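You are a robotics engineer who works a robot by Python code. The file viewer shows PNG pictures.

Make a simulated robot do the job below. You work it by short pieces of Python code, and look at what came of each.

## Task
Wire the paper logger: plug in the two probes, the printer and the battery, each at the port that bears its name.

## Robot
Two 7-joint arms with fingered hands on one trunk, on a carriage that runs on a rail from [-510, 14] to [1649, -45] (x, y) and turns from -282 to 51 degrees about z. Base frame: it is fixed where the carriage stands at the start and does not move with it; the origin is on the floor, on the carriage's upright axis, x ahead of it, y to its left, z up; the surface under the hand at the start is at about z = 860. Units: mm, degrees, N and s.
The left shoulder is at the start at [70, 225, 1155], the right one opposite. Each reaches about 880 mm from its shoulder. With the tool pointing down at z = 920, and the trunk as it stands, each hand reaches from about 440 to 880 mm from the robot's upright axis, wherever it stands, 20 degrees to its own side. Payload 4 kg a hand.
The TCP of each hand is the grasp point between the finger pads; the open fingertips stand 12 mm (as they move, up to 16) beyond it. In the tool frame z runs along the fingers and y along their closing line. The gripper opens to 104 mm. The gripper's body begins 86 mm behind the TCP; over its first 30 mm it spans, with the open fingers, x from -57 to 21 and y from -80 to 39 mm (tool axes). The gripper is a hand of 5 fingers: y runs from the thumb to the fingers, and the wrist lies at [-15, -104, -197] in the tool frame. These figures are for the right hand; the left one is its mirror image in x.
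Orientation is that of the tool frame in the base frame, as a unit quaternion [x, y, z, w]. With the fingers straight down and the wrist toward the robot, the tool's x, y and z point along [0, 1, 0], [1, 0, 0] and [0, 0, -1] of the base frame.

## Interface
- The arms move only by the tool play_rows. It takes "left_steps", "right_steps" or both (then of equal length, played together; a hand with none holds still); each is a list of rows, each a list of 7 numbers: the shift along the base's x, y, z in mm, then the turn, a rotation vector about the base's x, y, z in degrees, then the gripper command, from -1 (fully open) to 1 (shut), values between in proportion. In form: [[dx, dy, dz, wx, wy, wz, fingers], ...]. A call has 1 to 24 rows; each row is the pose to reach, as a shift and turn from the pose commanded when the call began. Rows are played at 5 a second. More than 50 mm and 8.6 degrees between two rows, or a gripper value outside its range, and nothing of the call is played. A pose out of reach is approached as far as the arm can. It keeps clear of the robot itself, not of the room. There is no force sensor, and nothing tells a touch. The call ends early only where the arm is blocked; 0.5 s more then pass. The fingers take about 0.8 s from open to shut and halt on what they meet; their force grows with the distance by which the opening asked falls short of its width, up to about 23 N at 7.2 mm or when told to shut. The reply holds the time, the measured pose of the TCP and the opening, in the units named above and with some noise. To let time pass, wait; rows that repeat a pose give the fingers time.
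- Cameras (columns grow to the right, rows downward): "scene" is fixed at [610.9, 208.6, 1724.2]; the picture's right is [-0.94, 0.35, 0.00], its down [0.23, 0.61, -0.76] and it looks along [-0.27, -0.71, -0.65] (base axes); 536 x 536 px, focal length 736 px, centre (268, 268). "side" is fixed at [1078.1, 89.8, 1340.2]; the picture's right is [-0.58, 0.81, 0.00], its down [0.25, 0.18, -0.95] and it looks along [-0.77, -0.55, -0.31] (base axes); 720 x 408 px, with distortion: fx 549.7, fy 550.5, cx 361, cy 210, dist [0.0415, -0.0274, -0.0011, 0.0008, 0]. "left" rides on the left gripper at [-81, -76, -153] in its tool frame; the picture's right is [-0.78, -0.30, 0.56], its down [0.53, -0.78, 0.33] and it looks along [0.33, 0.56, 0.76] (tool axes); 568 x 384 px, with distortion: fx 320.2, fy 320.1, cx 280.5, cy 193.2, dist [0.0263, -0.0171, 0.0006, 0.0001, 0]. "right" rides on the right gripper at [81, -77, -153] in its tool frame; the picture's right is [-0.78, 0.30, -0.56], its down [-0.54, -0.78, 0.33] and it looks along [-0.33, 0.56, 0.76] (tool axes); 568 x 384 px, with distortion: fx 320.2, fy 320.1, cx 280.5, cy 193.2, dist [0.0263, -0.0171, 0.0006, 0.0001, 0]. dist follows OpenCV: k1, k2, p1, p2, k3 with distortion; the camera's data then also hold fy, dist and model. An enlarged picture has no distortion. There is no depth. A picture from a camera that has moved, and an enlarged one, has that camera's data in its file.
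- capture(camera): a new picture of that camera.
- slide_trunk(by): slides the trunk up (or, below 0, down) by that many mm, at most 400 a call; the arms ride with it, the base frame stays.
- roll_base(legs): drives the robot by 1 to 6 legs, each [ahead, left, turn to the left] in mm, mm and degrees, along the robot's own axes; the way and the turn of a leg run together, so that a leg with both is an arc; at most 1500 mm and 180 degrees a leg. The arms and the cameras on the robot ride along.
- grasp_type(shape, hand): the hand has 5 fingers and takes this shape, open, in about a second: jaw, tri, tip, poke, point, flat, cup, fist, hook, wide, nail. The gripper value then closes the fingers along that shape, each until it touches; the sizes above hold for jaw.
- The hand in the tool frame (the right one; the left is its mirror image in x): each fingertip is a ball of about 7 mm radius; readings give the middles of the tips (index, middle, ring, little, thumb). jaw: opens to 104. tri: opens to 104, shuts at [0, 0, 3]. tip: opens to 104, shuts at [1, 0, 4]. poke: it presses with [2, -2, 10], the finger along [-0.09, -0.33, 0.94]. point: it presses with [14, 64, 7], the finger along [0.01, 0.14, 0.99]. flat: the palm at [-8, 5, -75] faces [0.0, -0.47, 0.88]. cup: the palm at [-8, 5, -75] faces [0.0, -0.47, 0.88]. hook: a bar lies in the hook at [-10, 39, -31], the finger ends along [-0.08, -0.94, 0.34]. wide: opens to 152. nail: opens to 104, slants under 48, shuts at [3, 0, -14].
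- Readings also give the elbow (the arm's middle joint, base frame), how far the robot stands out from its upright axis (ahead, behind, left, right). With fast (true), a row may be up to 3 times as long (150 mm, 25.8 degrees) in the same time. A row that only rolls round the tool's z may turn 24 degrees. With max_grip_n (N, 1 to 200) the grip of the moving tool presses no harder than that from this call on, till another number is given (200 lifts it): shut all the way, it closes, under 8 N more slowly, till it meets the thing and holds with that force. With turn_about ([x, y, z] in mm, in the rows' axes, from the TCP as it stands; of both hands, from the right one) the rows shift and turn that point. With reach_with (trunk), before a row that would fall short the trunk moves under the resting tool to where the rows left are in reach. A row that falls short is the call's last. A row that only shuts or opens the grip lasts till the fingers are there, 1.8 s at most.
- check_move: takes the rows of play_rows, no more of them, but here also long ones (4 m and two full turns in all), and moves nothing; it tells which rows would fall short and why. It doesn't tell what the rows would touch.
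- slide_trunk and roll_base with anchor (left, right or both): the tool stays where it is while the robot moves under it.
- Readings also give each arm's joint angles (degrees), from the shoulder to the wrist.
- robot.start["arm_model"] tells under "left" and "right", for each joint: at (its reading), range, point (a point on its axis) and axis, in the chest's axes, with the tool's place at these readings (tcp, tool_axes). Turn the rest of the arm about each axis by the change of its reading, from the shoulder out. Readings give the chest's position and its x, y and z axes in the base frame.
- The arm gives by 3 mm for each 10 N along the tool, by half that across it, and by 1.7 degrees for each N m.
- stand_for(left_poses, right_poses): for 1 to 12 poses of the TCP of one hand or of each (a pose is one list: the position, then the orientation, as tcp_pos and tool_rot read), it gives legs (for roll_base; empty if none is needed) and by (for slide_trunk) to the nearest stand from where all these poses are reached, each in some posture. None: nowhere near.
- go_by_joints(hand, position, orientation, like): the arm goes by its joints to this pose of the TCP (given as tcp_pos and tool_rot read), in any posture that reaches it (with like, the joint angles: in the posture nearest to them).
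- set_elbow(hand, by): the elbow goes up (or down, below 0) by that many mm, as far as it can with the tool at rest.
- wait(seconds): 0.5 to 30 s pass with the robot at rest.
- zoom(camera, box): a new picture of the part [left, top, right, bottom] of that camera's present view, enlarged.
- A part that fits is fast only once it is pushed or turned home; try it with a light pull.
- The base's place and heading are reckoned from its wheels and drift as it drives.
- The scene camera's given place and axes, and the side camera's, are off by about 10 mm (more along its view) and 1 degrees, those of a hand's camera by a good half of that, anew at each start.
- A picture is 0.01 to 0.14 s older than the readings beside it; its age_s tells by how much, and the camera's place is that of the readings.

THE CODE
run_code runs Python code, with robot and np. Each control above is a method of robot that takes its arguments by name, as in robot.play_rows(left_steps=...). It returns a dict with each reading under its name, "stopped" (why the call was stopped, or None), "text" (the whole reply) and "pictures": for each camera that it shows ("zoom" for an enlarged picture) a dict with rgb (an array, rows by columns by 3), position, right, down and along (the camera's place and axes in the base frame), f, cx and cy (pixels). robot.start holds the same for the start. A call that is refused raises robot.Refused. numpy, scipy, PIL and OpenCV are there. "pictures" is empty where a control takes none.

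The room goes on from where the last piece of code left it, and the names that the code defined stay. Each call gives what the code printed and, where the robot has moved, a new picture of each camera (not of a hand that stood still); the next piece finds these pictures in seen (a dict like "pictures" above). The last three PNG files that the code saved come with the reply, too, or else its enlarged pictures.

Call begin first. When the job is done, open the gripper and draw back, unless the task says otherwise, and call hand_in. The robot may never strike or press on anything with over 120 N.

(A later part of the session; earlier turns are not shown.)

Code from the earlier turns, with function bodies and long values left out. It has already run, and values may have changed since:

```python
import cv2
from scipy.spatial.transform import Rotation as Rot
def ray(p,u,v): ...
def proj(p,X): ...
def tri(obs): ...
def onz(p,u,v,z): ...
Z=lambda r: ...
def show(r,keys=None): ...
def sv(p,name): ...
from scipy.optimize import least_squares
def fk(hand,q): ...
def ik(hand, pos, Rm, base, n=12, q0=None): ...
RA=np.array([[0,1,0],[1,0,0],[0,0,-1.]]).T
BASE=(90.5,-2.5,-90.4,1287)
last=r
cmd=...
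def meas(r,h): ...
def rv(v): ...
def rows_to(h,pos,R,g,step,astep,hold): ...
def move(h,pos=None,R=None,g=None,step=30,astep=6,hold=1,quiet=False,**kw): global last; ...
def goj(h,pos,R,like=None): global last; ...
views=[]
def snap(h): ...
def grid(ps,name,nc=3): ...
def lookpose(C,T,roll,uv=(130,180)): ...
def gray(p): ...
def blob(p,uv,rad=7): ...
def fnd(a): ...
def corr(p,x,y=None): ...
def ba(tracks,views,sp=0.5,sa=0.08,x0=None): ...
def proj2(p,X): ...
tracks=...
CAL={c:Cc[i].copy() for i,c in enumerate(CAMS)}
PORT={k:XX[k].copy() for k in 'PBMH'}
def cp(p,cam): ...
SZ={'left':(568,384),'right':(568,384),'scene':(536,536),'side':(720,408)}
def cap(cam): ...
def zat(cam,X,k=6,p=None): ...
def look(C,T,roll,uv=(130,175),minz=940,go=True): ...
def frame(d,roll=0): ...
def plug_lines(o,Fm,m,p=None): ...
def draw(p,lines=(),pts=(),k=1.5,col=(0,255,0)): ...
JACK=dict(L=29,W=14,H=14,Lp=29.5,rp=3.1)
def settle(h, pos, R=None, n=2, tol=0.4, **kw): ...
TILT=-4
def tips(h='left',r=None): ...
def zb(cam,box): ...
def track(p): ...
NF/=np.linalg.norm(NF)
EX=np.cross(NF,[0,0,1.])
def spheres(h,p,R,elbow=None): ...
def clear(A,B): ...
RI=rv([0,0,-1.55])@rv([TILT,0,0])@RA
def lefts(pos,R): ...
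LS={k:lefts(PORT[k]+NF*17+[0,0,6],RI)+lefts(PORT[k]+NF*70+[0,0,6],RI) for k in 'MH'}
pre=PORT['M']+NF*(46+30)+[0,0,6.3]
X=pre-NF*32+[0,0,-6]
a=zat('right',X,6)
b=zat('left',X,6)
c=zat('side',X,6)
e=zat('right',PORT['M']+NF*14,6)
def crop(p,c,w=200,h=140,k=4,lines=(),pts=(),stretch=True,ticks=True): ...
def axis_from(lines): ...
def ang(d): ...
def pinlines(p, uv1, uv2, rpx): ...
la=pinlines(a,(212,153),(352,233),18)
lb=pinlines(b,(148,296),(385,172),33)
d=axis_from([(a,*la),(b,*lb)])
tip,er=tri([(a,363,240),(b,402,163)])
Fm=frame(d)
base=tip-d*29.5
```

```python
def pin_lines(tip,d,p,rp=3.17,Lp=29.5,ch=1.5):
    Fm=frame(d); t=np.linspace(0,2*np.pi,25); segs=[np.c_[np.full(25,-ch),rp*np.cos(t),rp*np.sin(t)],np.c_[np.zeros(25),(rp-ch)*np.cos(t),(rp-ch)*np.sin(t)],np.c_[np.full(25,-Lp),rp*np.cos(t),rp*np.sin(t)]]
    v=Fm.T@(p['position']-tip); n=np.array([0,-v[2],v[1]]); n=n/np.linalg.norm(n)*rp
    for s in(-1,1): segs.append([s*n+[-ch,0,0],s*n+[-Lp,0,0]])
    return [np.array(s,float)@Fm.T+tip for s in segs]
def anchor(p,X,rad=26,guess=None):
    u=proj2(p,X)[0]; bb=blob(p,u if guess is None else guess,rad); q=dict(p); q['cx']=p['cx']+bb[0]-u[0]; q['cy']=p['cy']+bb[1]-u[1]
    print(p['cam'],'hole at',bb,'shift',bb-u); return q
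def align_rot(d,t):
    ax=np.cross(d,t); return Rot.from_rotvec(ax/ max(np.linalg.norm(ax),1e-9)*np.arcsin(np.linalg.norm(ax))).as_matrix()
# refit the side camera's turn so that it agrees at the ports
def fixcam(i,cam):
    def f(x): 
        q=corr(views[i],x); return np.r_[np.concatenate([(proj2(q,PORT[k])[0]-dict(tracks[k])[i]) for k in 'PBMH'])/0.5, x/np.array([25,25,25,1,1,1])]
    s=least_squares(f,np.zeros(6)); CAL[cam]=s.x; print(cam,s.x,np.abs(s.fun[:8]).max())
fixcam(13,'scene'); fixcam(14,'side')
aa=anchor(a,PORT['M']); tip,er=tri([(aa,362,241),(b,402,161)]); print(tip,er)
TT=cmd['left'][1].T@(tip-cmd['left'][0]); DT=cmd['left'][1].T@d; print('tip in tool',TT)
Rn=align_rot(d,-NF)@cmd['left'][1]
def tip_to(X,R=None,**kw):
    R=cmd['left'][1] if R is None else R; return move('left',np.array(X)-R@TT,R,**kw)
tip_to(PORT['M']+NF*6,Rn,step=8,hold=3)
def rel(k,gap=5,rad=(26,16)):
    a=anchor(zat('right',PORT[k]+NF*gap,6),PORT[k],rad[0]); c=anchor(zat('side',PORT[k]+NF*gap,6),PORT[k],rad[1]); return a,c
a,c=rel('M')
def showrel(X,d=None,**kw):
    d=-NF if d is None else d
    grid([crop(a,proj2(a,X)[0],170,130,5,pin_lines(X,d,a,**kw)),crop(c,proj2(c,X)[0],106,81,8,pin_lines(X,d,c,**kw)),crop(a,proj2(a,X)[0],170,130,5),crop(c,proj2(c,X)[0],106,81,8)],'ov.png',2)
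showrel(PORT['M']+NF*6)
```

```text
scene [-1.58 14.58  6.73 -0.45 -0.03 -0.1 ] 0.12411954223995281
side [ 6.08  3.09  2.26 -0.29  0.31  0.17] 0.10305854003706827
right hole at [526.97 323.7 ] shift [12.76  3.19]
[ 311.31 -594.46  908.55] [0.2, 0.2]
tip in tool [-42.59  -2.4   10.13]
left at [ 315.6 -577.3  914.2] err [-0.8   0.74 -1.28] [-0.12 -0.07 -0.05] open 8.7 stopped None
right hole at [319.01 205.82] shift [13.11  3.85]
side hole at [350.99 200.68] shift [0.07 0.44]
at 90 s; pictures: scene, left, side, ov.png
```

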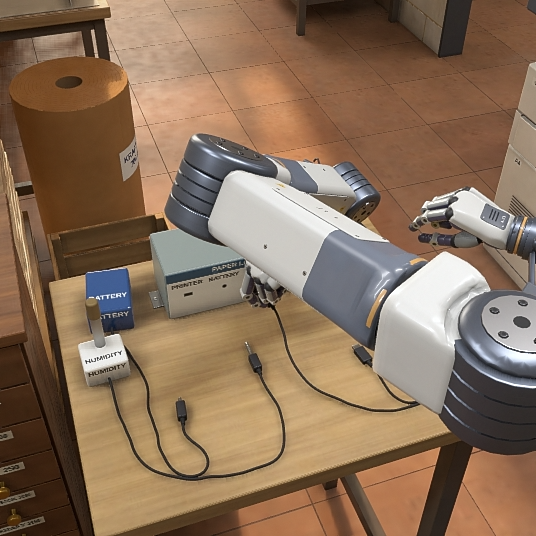

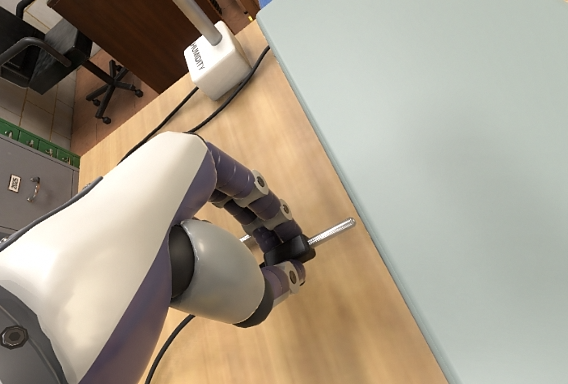

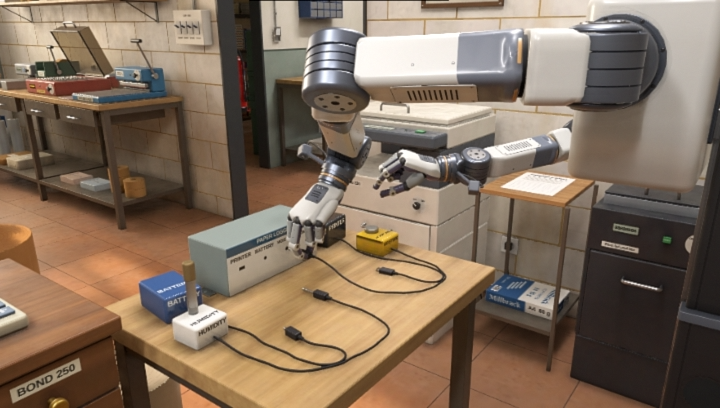

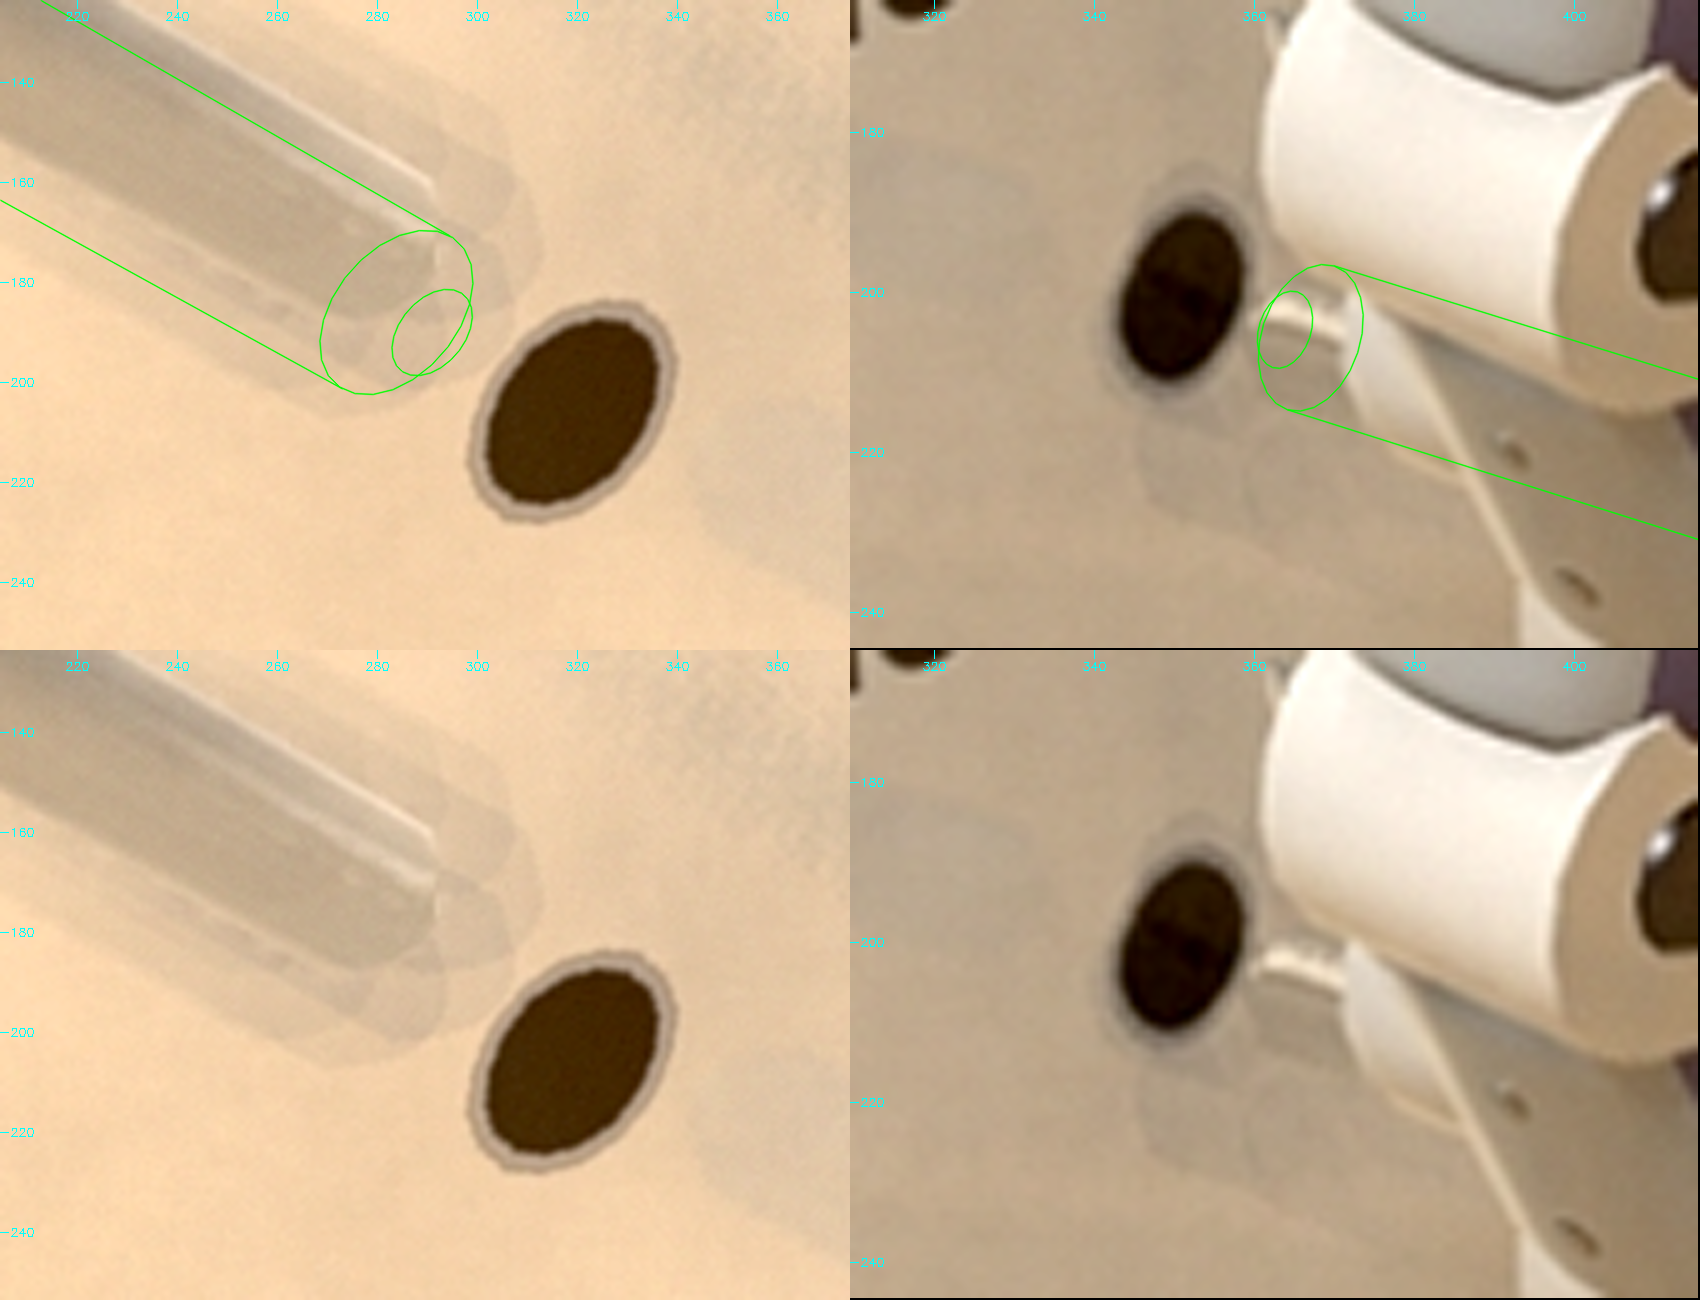

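```python
def relpos(k,ua,uc):
    X,er=tri([(a,*ua),(c,*uc)]); e=X-PORT[k]; print('tip - port: across %.2f gap %.2f up %.2f'%(e@EX,e@NF,e[2]),er); return X
print(proj2(a,PORT['M']+NF*6),proj2(c,PORT['M']+NF*6))
X=relpos('M',(285,176),(363.5,206))
def crop2(X,d=None,**kw):
    d=-NF if d is None else d
    grid([crop(a,proj2(a,X)[0],170,130,5,pin_lines(X,d,a,**kw)),crop(c,proj2(c,X)[0],106,81,8,pin_lines(X,d,c,**kw))],'ov.png',2)
crop2(X)
```

```text
[[290.92 189.99]] [[363.88 204.72]]
tip - port: across 1.84 gap 7.50 up 0.82 [0.3, 0.3]
at 90 s; pictures: ov.png
```

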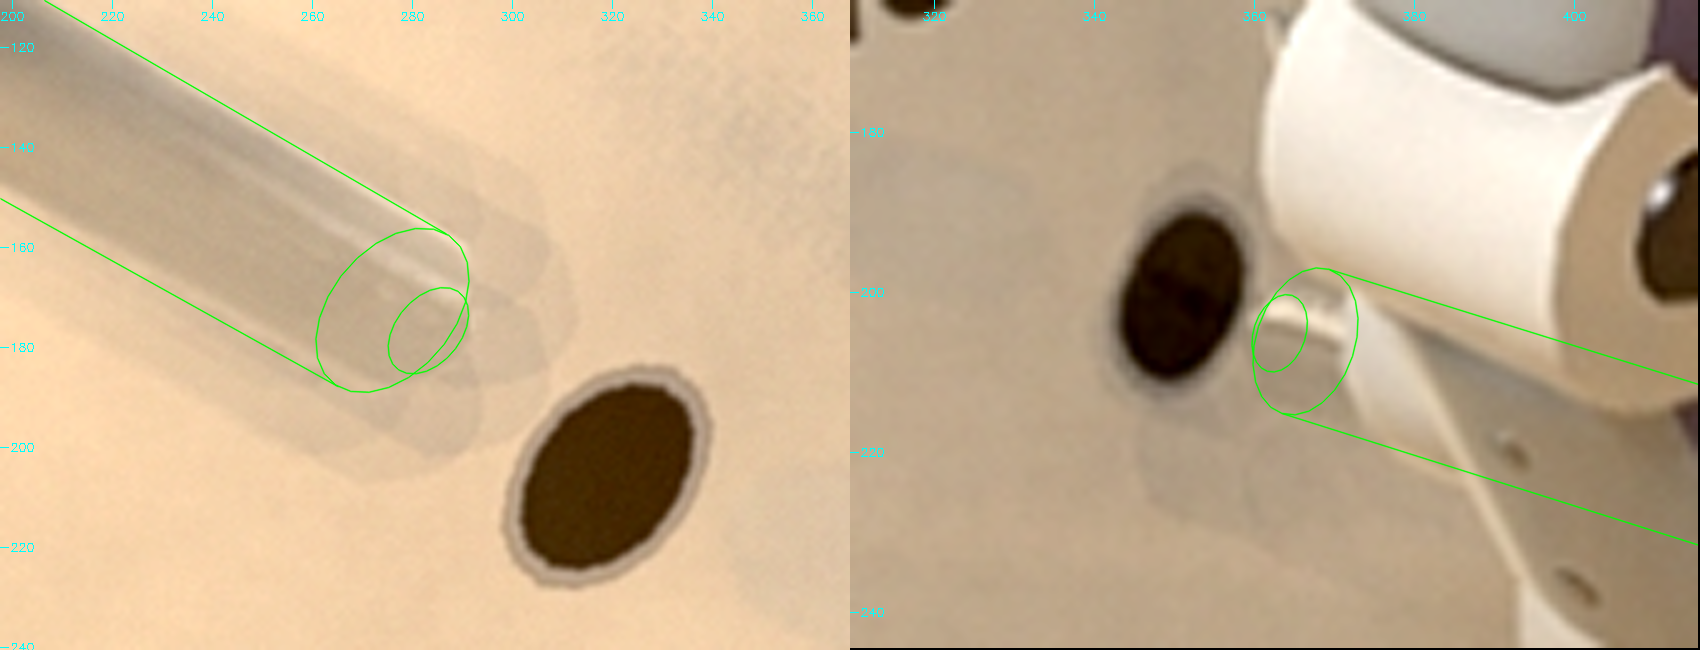

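```python
def nudge(across=0,fwd=0,up=0,step=2,hold=2,**kw):
    return move('left',cmd['left'][0]+EX*across-NF*fwd+np.array([0,0,up]),step=step,hold=hold,**kw)
A0,C0=a,c   # anchored pictures; cameras stand still
def rel2(k,gap=5):
    global a,c
    out=[]
    for cam,ref in(('right',A0),('side',C0)):
        p=zb(cam,BOX[cam]); q=dict(ref); q['rgb']=p['rgb']; out.append(q)
    a,c=out
def boxof(cam,X,k=6):
    p=cap(cam); u,v=proj2(p,np.array(X,float))[0]; W,H=SZ[cam]; w,h=W/k,H/k
    x0=float(np.clip(u-w/2,0,W-w)); y0=float(np.clip(v-h/2,0,H-h)); return [int(round(x0)),int(round(y0)),int(round(x0+w)),int(round(y0+h))]
BOX={cam:boxof(cam,PORT['M']+NF*5) for cam in('right','side')}
nudge(-1.8,6.0,-0.7)
rel2('M'); showrel(PORT['M']+NF*1.5)
```

```text
left at [ 314.1 -583.7  916.5] err [-0.33  0.29  1.72] [-0.12 -0.07 -0.05] open 8.7 stopped None
at 91 s; pictures: scene, left, side, ov.png
```

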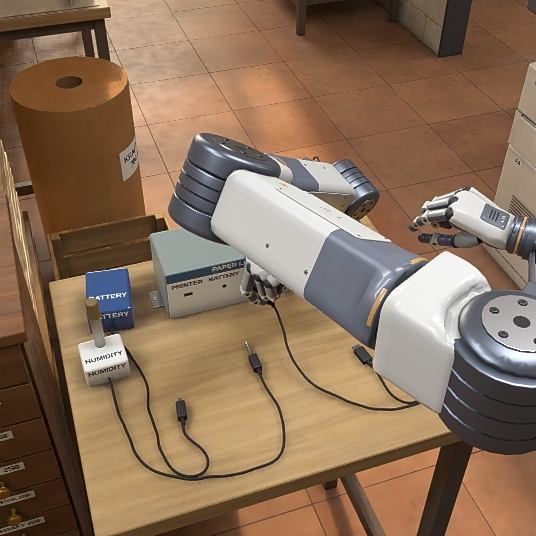

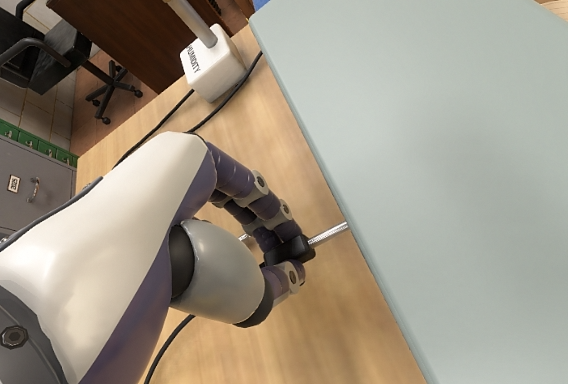

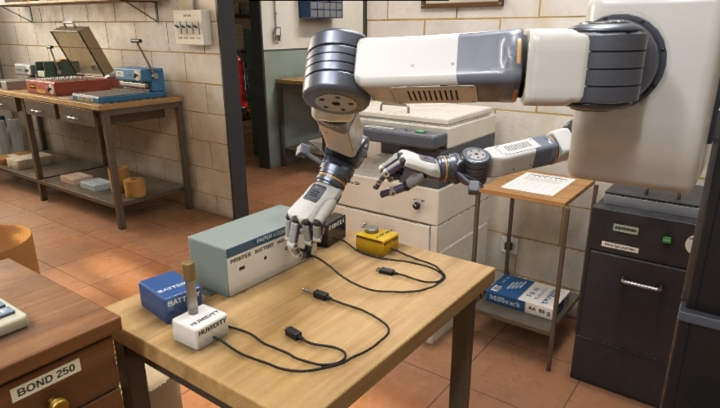

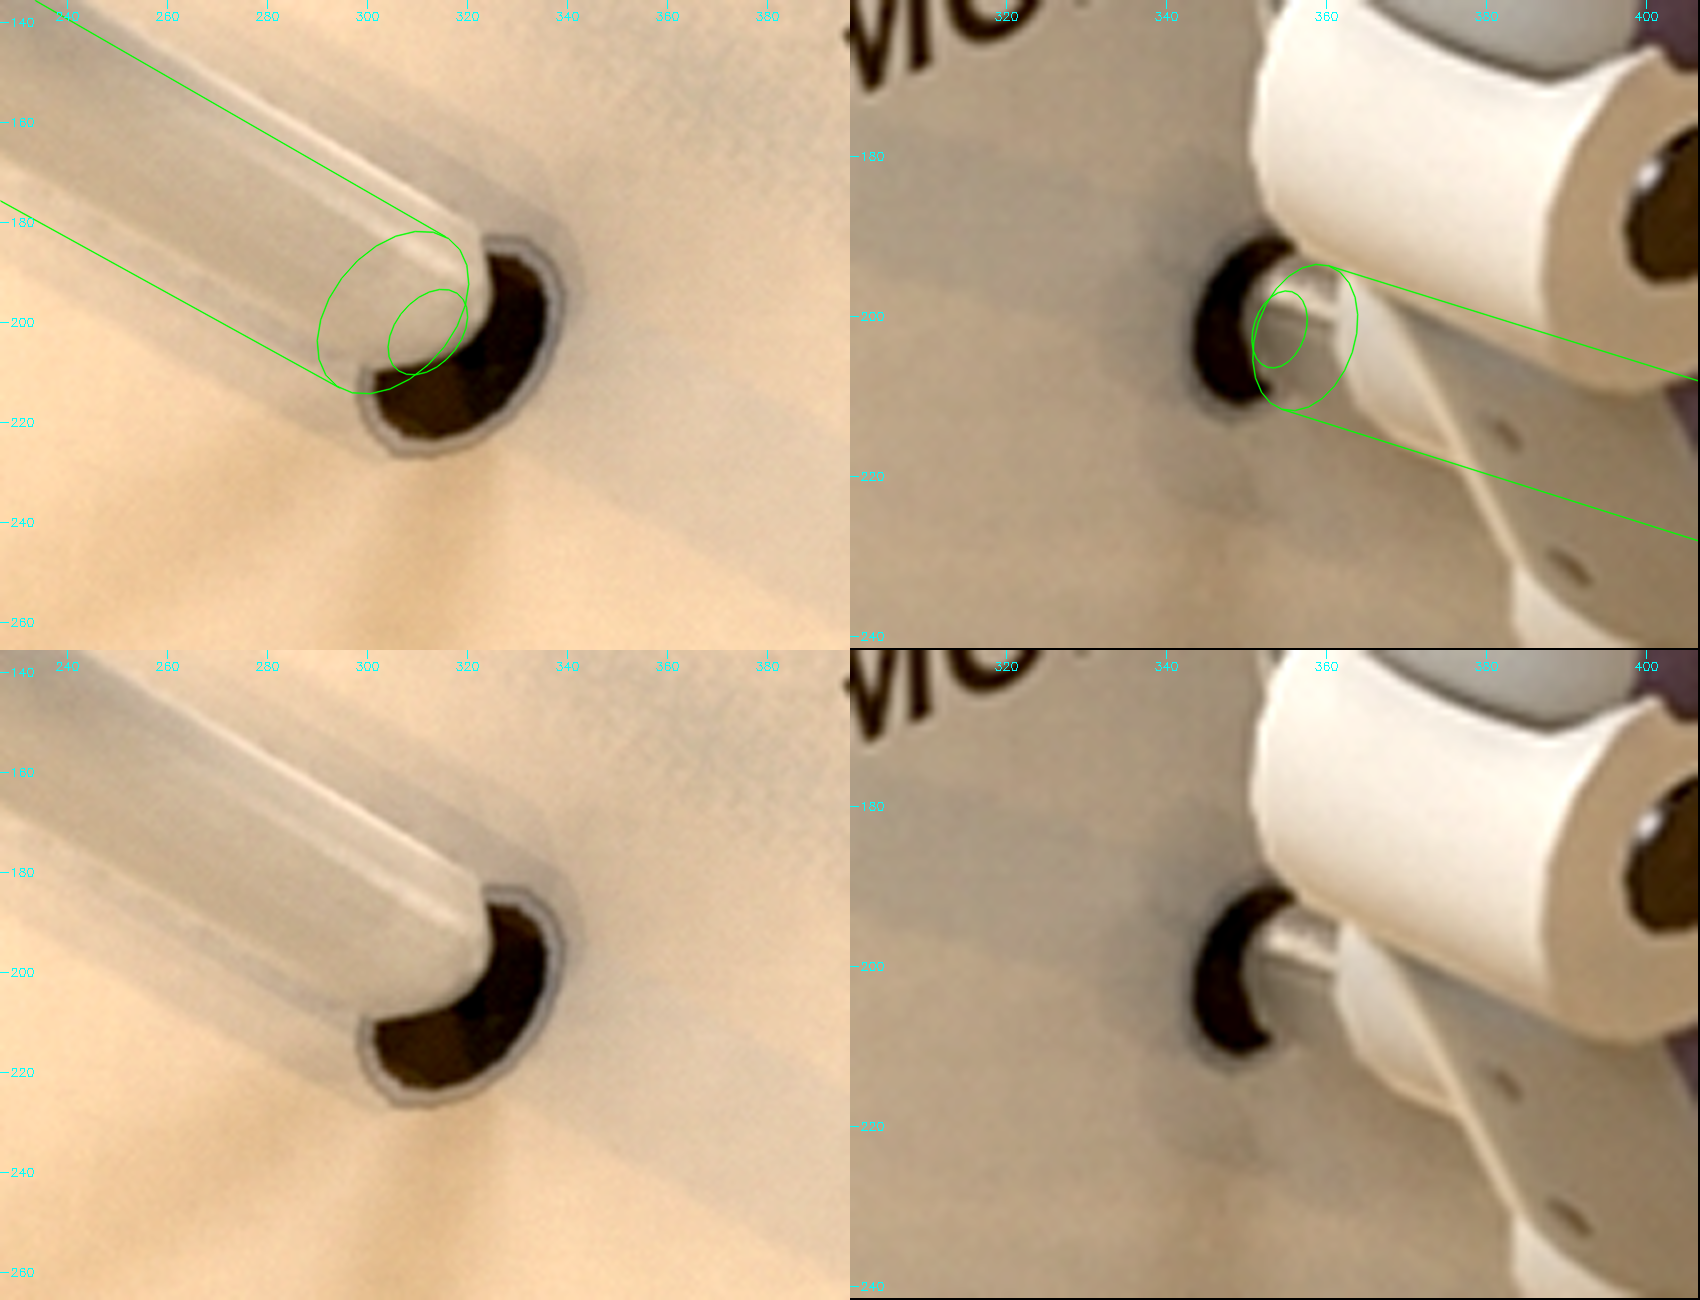

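```python
o=PORT['M']+NF*1.5
X=relpos('M',proj2(a,o)[0]+[3.5,-4.5],proj2(c,o)[0]+[-1.2,-1.2]); e=X-PORT['M']
nudge(-(e@EX),0.3,-e[2],hold=1)
entry=cmd['left'][0]-NF*(e@NF-0.3)   # TCP command at which the tip is at the face
LB=[270,205,365,269]
b0=zb('left',LB)
nudge(0,7,0,step=1.5)
rel2('M'); b1=zb('left',LB)
grid([a,c,b0,b1],'ov.png',2)
```

```text
tip - port: across 0.49 gap 1.38 up 0.73 [0.2, 0.2]
left at [ 313.6 -583.6  915. ] err [-0.34  0.67  0.96] [-0.12 -0.07 -0.05] open 8.6 stopped None
left at [ 313.5 -587.6  913.4] err [-0.25  3.67 -0.64] [0.12 0.02 0.11] open 8.2 stopped None
at 94 s; pictures: scene, left, side, ov.png
```

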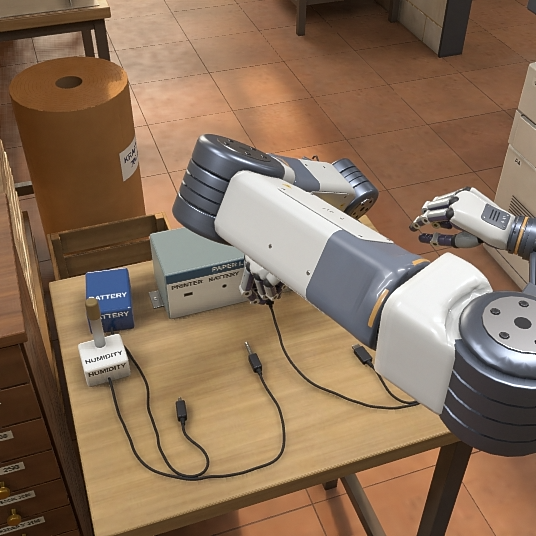

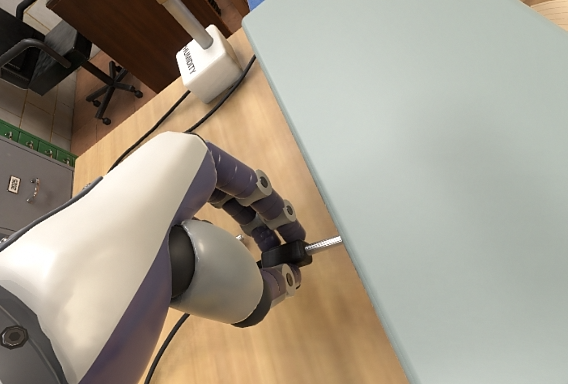

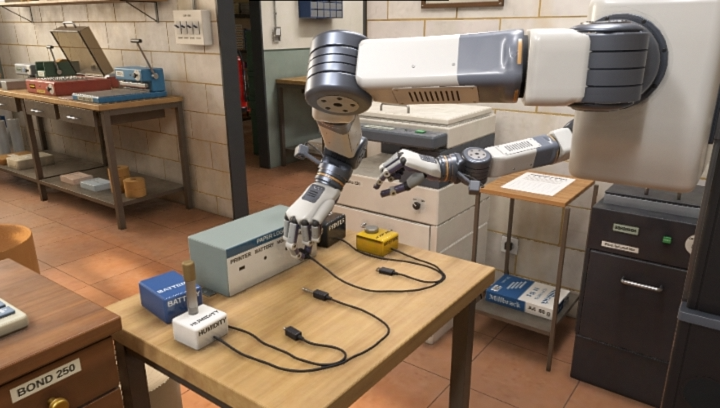

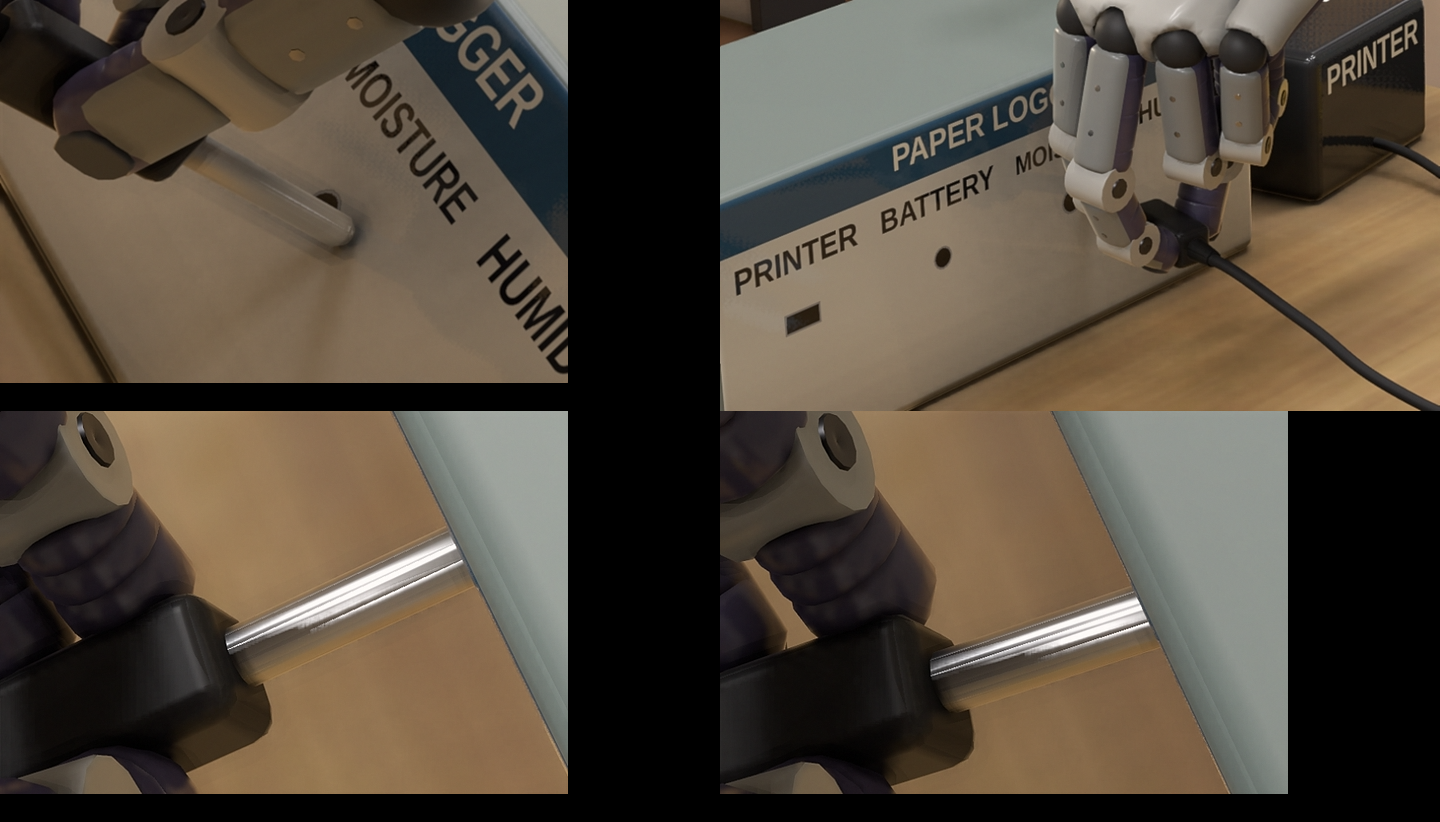

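```python
print(last['left_fingertips'])
nudge(0,-14,0,step=3)
print(last['left_fingertips'])
rel2('M'); b2=zb('left',LB)
grid([a,c,b0,b2],'ov.png',2)
```

```text
[[-8.2, 8.7, 2.8], [9.5, 12.0, 2.9], [25.0, -3.4, -65.1], [37.6, -5.8, -70.3], [5.3, -12.0, 2.4]]
left at [ 314.5 -578.7  914.2] err [ 0.37 -1.42  0.16] [-0.13  0.1   0.02] open 7.0 stopped None
[[-11.7, 11.9, 3.9], [8.8, 10.0, 3.3], [25.0, -3.4, -65.1], [37.6, -5.8, -70.3], [-2.6, -13.4, 2.4]]
at 96 s; pictures: scene, left, side, ov.png
```

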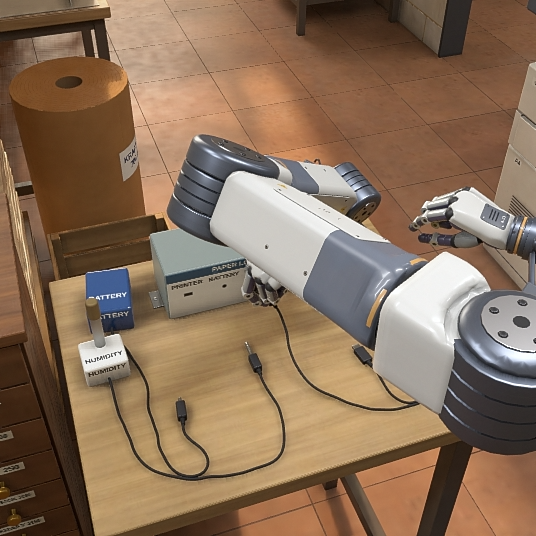

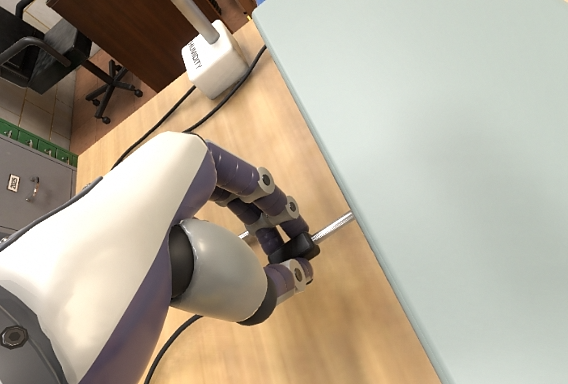

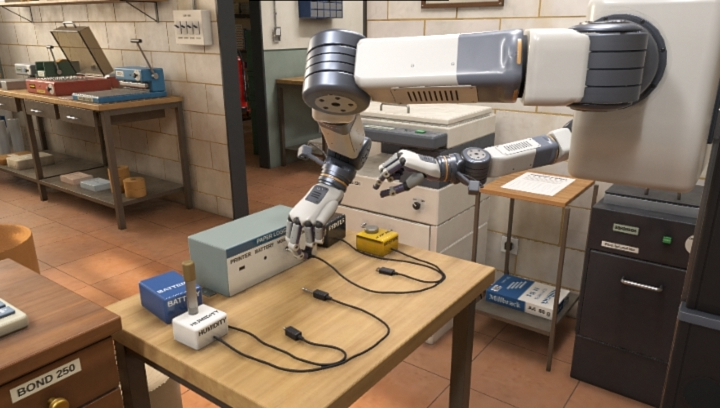

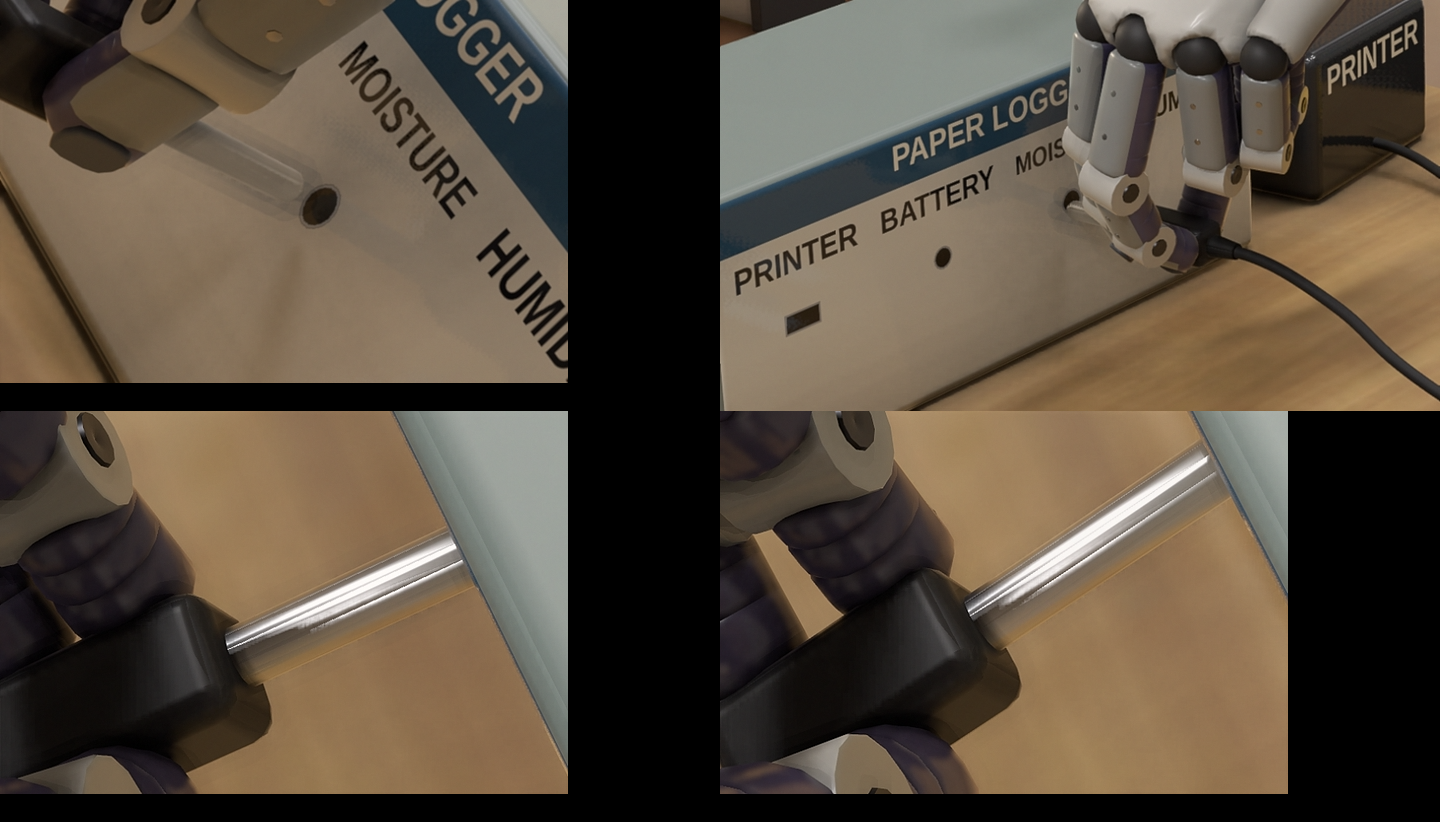

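```python
nudge(0,-10,0,step=3)
ims=[]
for i in range(3):
    r=robot.wait(seconds=1.0); last=r; print(r['left_fingertips'],r['left_opening']); ims.append(zb('left',LB))
rel2('M')
grid([b0]+ims+[a],'ov.png',3)
```

```text
left at [ 314.1 -569.1  913.1] err [-0.3  -1.82 -0.94] [-0.13  0.1   0.02] open 7.0 stopped None
[[-11.5, 10.0, 4.2], [8.1, 10.7, 2.4], [25.0, -3.4, -65.1], [37.6, -5.8, -70.3], [0.6, -12.1, 3.2]] 7.2
[[-12.3, 9.3, 4.8], [8.1, 10.7, 2.4], [25.0, -3.4, -65.1], [37.6, -5.8, -70.3], [0.3, -12.3, 2.3]] 7.3
[[-7.7, 11.2, 3.5], [8.9, 9.7, 2.4], [25.0, -3.4, -65.1], [37.6, -5.8, -70.3], [-1.2, -12.3, 2.2]] 7.7
at 100 s; pictures: scene, left, side, ov.png
```

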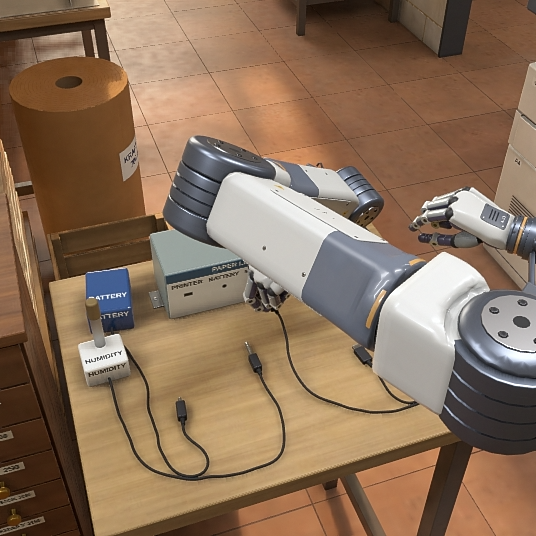

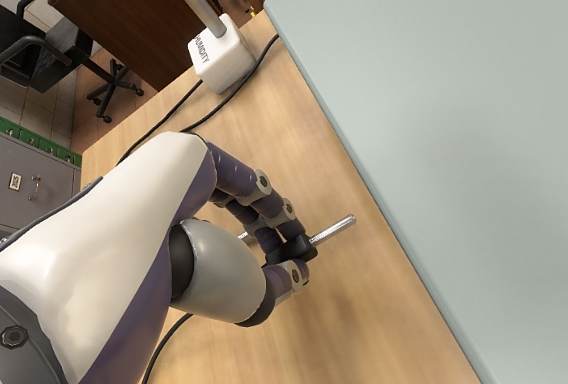

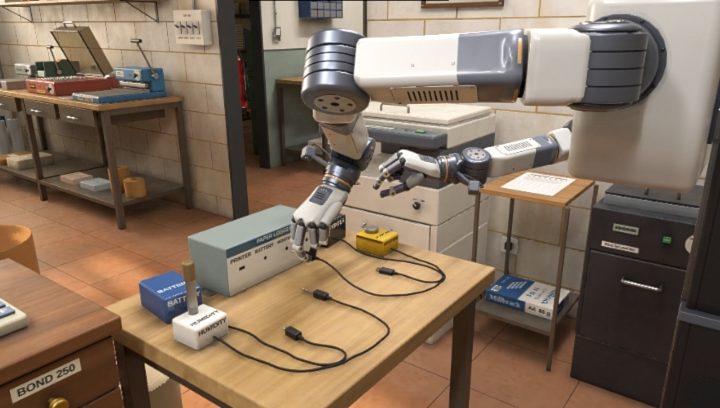

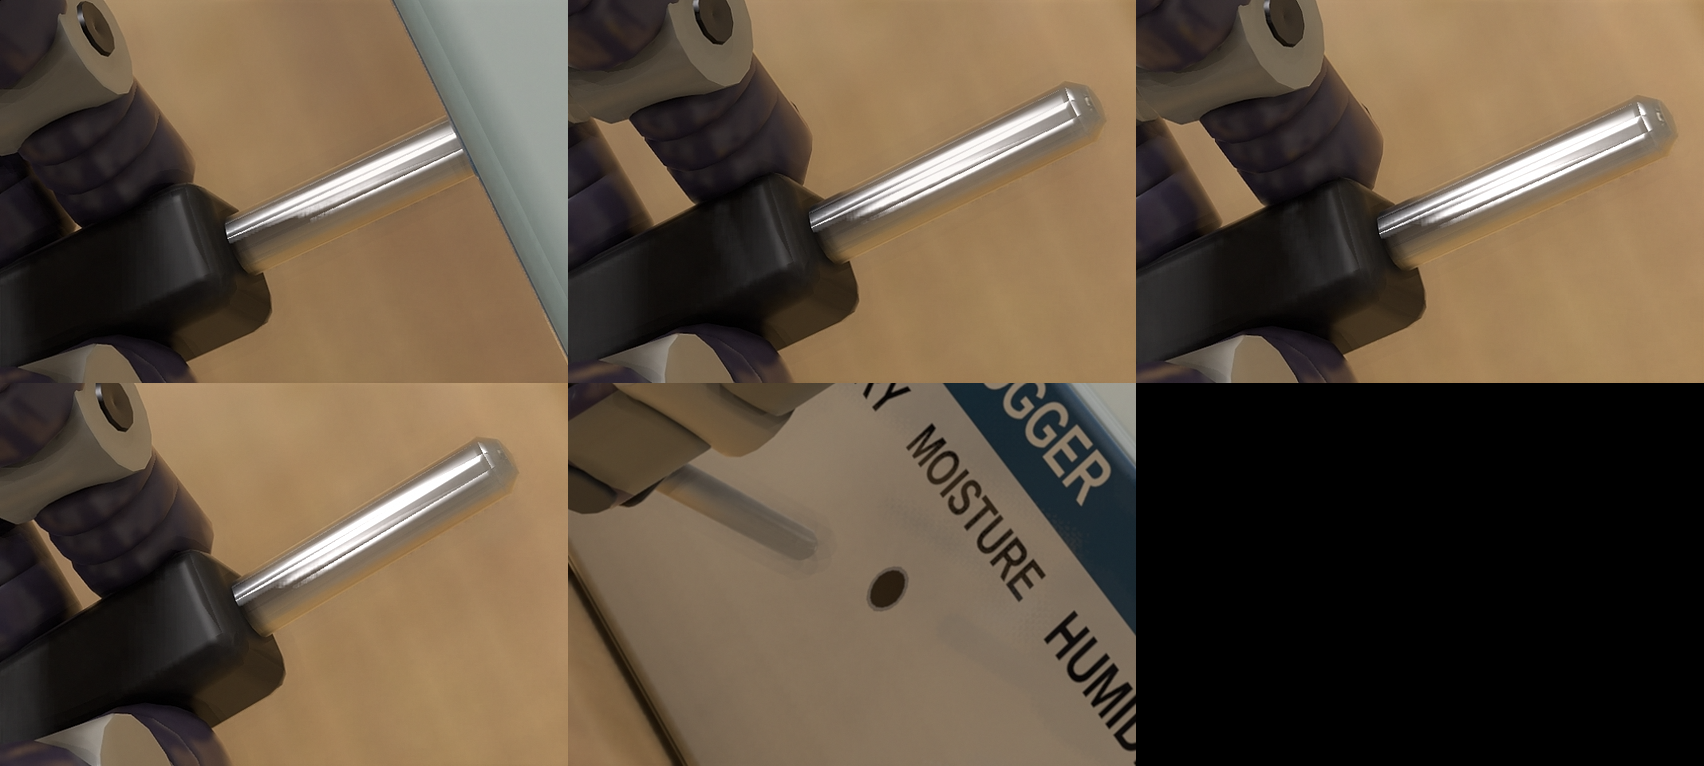

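```python
g0=gray(ims[-1]); T=g0[45:125,440:530]
def trk(p):
    m=cv2.matchTemplate(gray(p),T,cv2.TM_CCOEFF_NORMED); _,s,_,l=cv2.minMaxLoc(m); return (l[0]-440,l[1]-45,round(s,2))
for i in range(10):
    r=robot.wait(seconds=0.7); last=r; ft=np.array(r['left_fingertips']); print(r['time_s'],trk(zb('left',LB)),ft[0],ft[1],ft[4],r['left_opening'])
sv(zb('left',[200,160,390,288]),'a.png')
```

```text
100.9 (0, 0, 1.0) [-7.7 11.2  3.5] [8.9 9.7 2.4] [ -1.2 -12.3   2.2] 7.7
101.6 (11, 21, 0.9) [-10.1  10.8   3.9] [ 7.9 11.1  3.3] [  0.2 -13.6   3.5] 7.6
102.3 (11, 22, 0.9) [-10.1  10.8   3.9] [ 7.9 11.1  3.3] [  0.2 -13.6   3.5] 7.6
103.0 (11, 22, 0.9) [-10.1  10.8   3.9] [ 7.9 11.1  3.3] [  0.2 -13.6   3.5] 7.6
103.7 (11, 22, 0.9) [-10.1  10.8   3.9] [ 7.9 11.1  3.3] [  0.2 -13.6   3.5] 7.6
104.4 (11, 22, 0.9) [-10.1  10.8   3.9] [ 7.9 11.1  3.3] [  0.2 -13.6   3.5] 7.6
105.1 (11, 22, 0.9) [-10.1  10.8   3.9] [ 7.9 11.1  3.3] [  0.2 -13.6   3.5] 7.6
105.8 (11, 22, 0.9) [-10.1  10.8   3.9] [ 7.9 11.1  3.3] [  0.2 -13.6   3.5] 7.6
106.5 (12, 23, 0.9) [-10.7   9.1   3.4] [ 7.9 11.1  3.3] [  0.2 -13.6   3.5] 7.3
107.2 (-56, -45, 0.58) [-1.8  8.9  2.5] [8.7 8.1 2.6] [ -1.8 -13.1   3. ] 8.5
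at 108 s; pictures: scene, side, a.png
```

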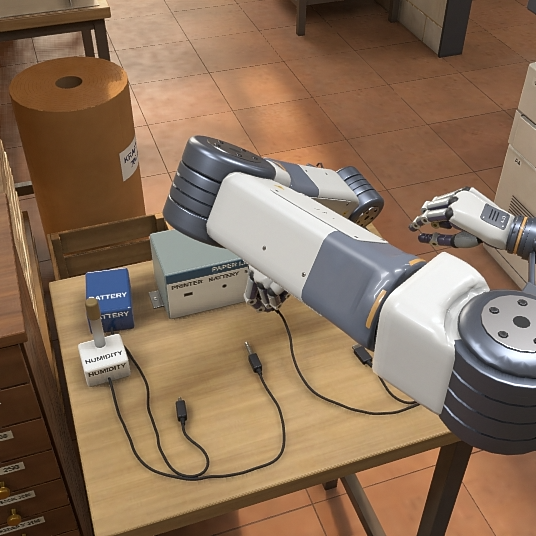

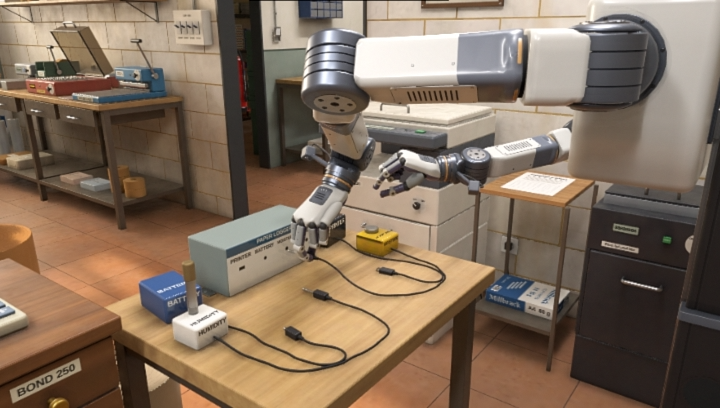

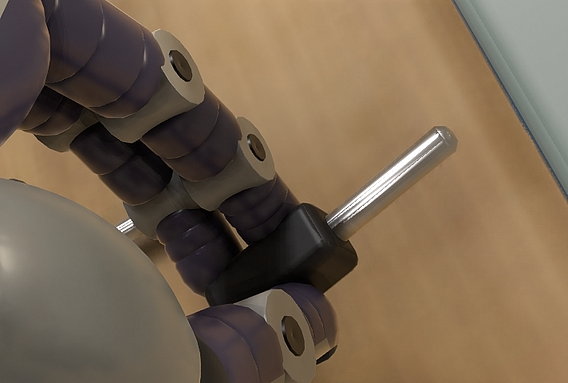

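```python
move('left',[305,-545,900],RI,step=10,hold=0,quiet=True,max_grip_n=10)
move('left',[305,-545,874.0],RI,step=6,hold=1)
b=zb('left',[200,160,390,288]); X=cmd['left'][0]+[0,-18,-6]; a=zat('right',X,5); c=zat('side',X,6)
print(last['left_fingertips'])
grid([b,a,c],'ov.png',2)
```

```text
left at [ 305.6 -542.7  872.3] err [ 0.6  2.3 -1.7] [0.27 0.11 0.17] open 8.1 stopped None
[[-7.9, 8.3, 4.0], [8.7, 11.6, 3.8], [25.0, -3.4, -65.1], [37.6, -5.8, -70.3], [2.7, -13.3, 3.1]]
at 110 s; pictures: scene, left, side, ov.png
```

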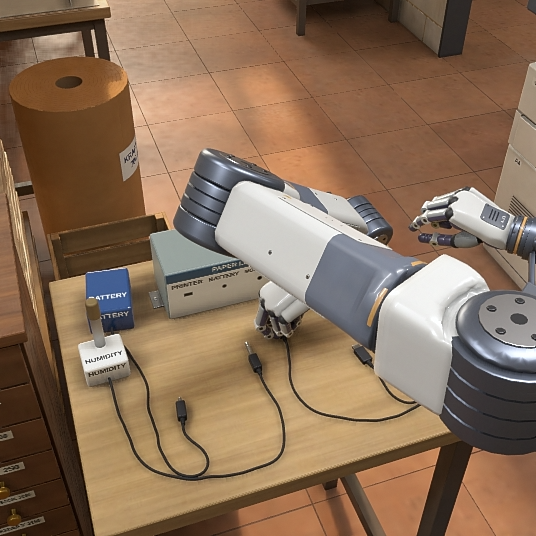

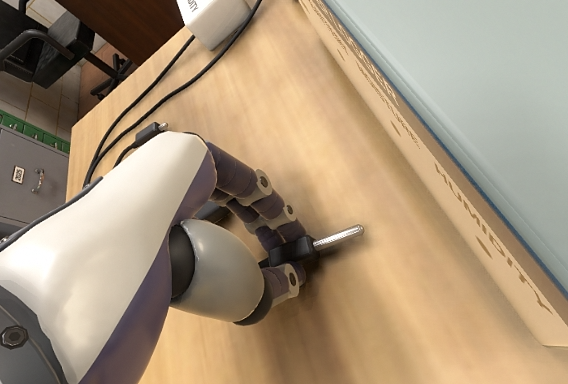

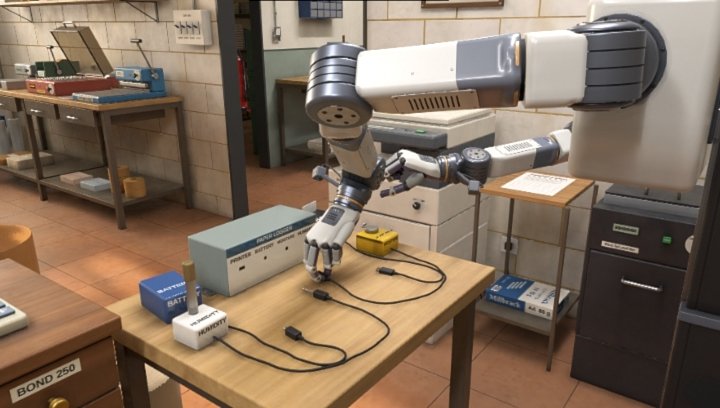

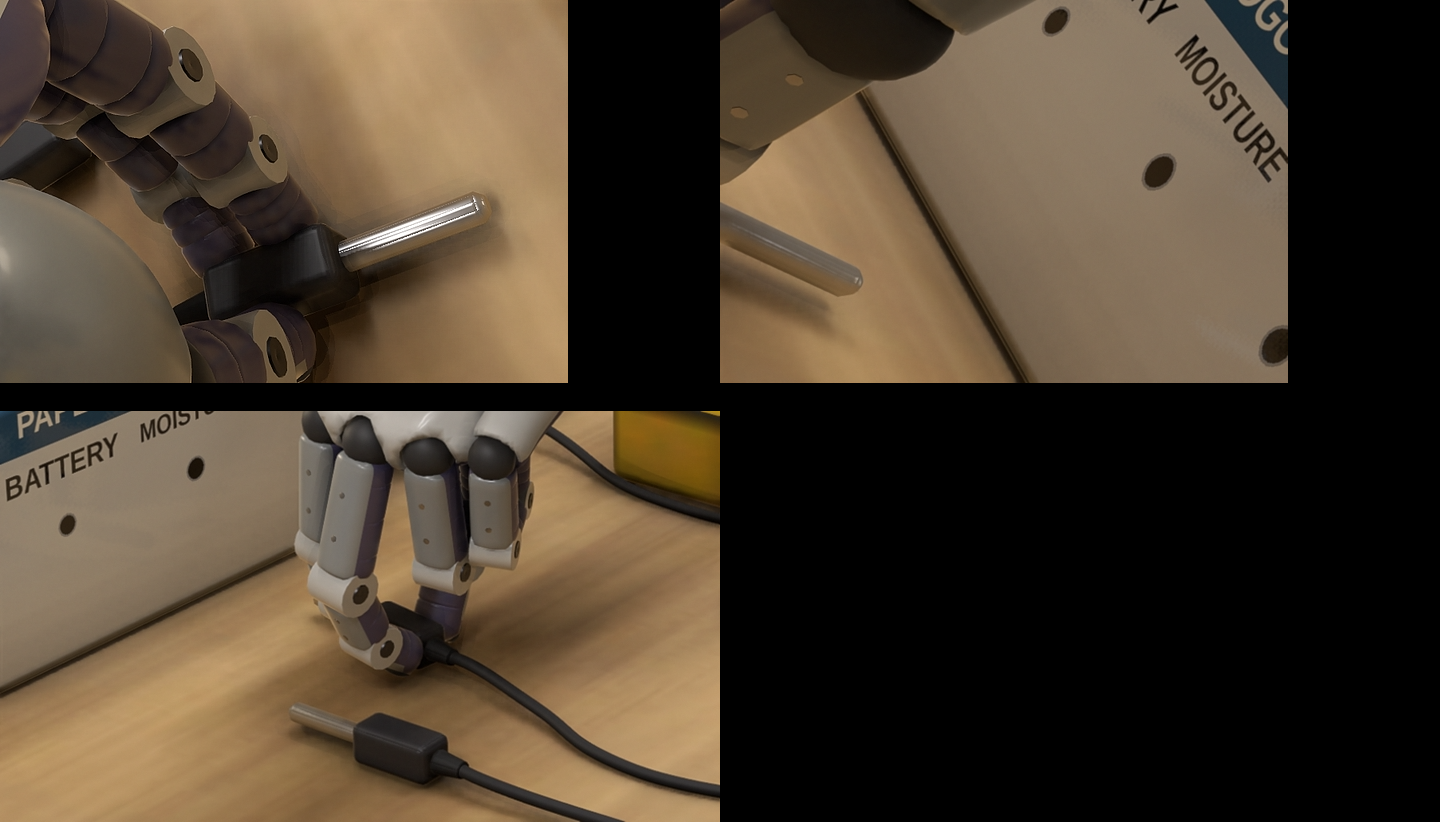

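```python
move('left',[305,-545,872.5],hold=1,quiet=True)
move('left',g=0.45,hold=3)
move('left',[305,-545,900],step=8,hold=2)
look((15,-380,1005),(300,-570,880),-45,uv=(100,160),minz=915)
X=np.array([303,-560,866]); b=zat('left',X,4); a=zat('right',X,6)
print(last['left_fingertips'])
grid([crop(a,(284,191),560,380,1.5),crop(b,(284,191),560,380,1.5)],'ov.png',2)
```

```text
left at [ 307.2 -544.7  872.2] err [ 2.2  0.3 -0.3] [0.19 0.03 0.17] open 28.9 stopped None
left at [ 305.5 -545.4  899.2] err [ 0.5 -0.4 -0.8] [0.19 0.03 0.17] open 28.8 stopped None
tcp [  90. -551.  975.] minz 914.0 wrist [ -81. -421. 1035.] [ 53.  43. -88. 105. 116.  17. -69.]
[[-9.5, 22.8, 4.0], [9.0, 20.9, 3.8], [24.4, -7.2, -55.2], [36.7, -7.3, -62.8], [-0.2, -22.7, 3.3]]
at 115 s; pictures: scene, left, side, ov.png
```

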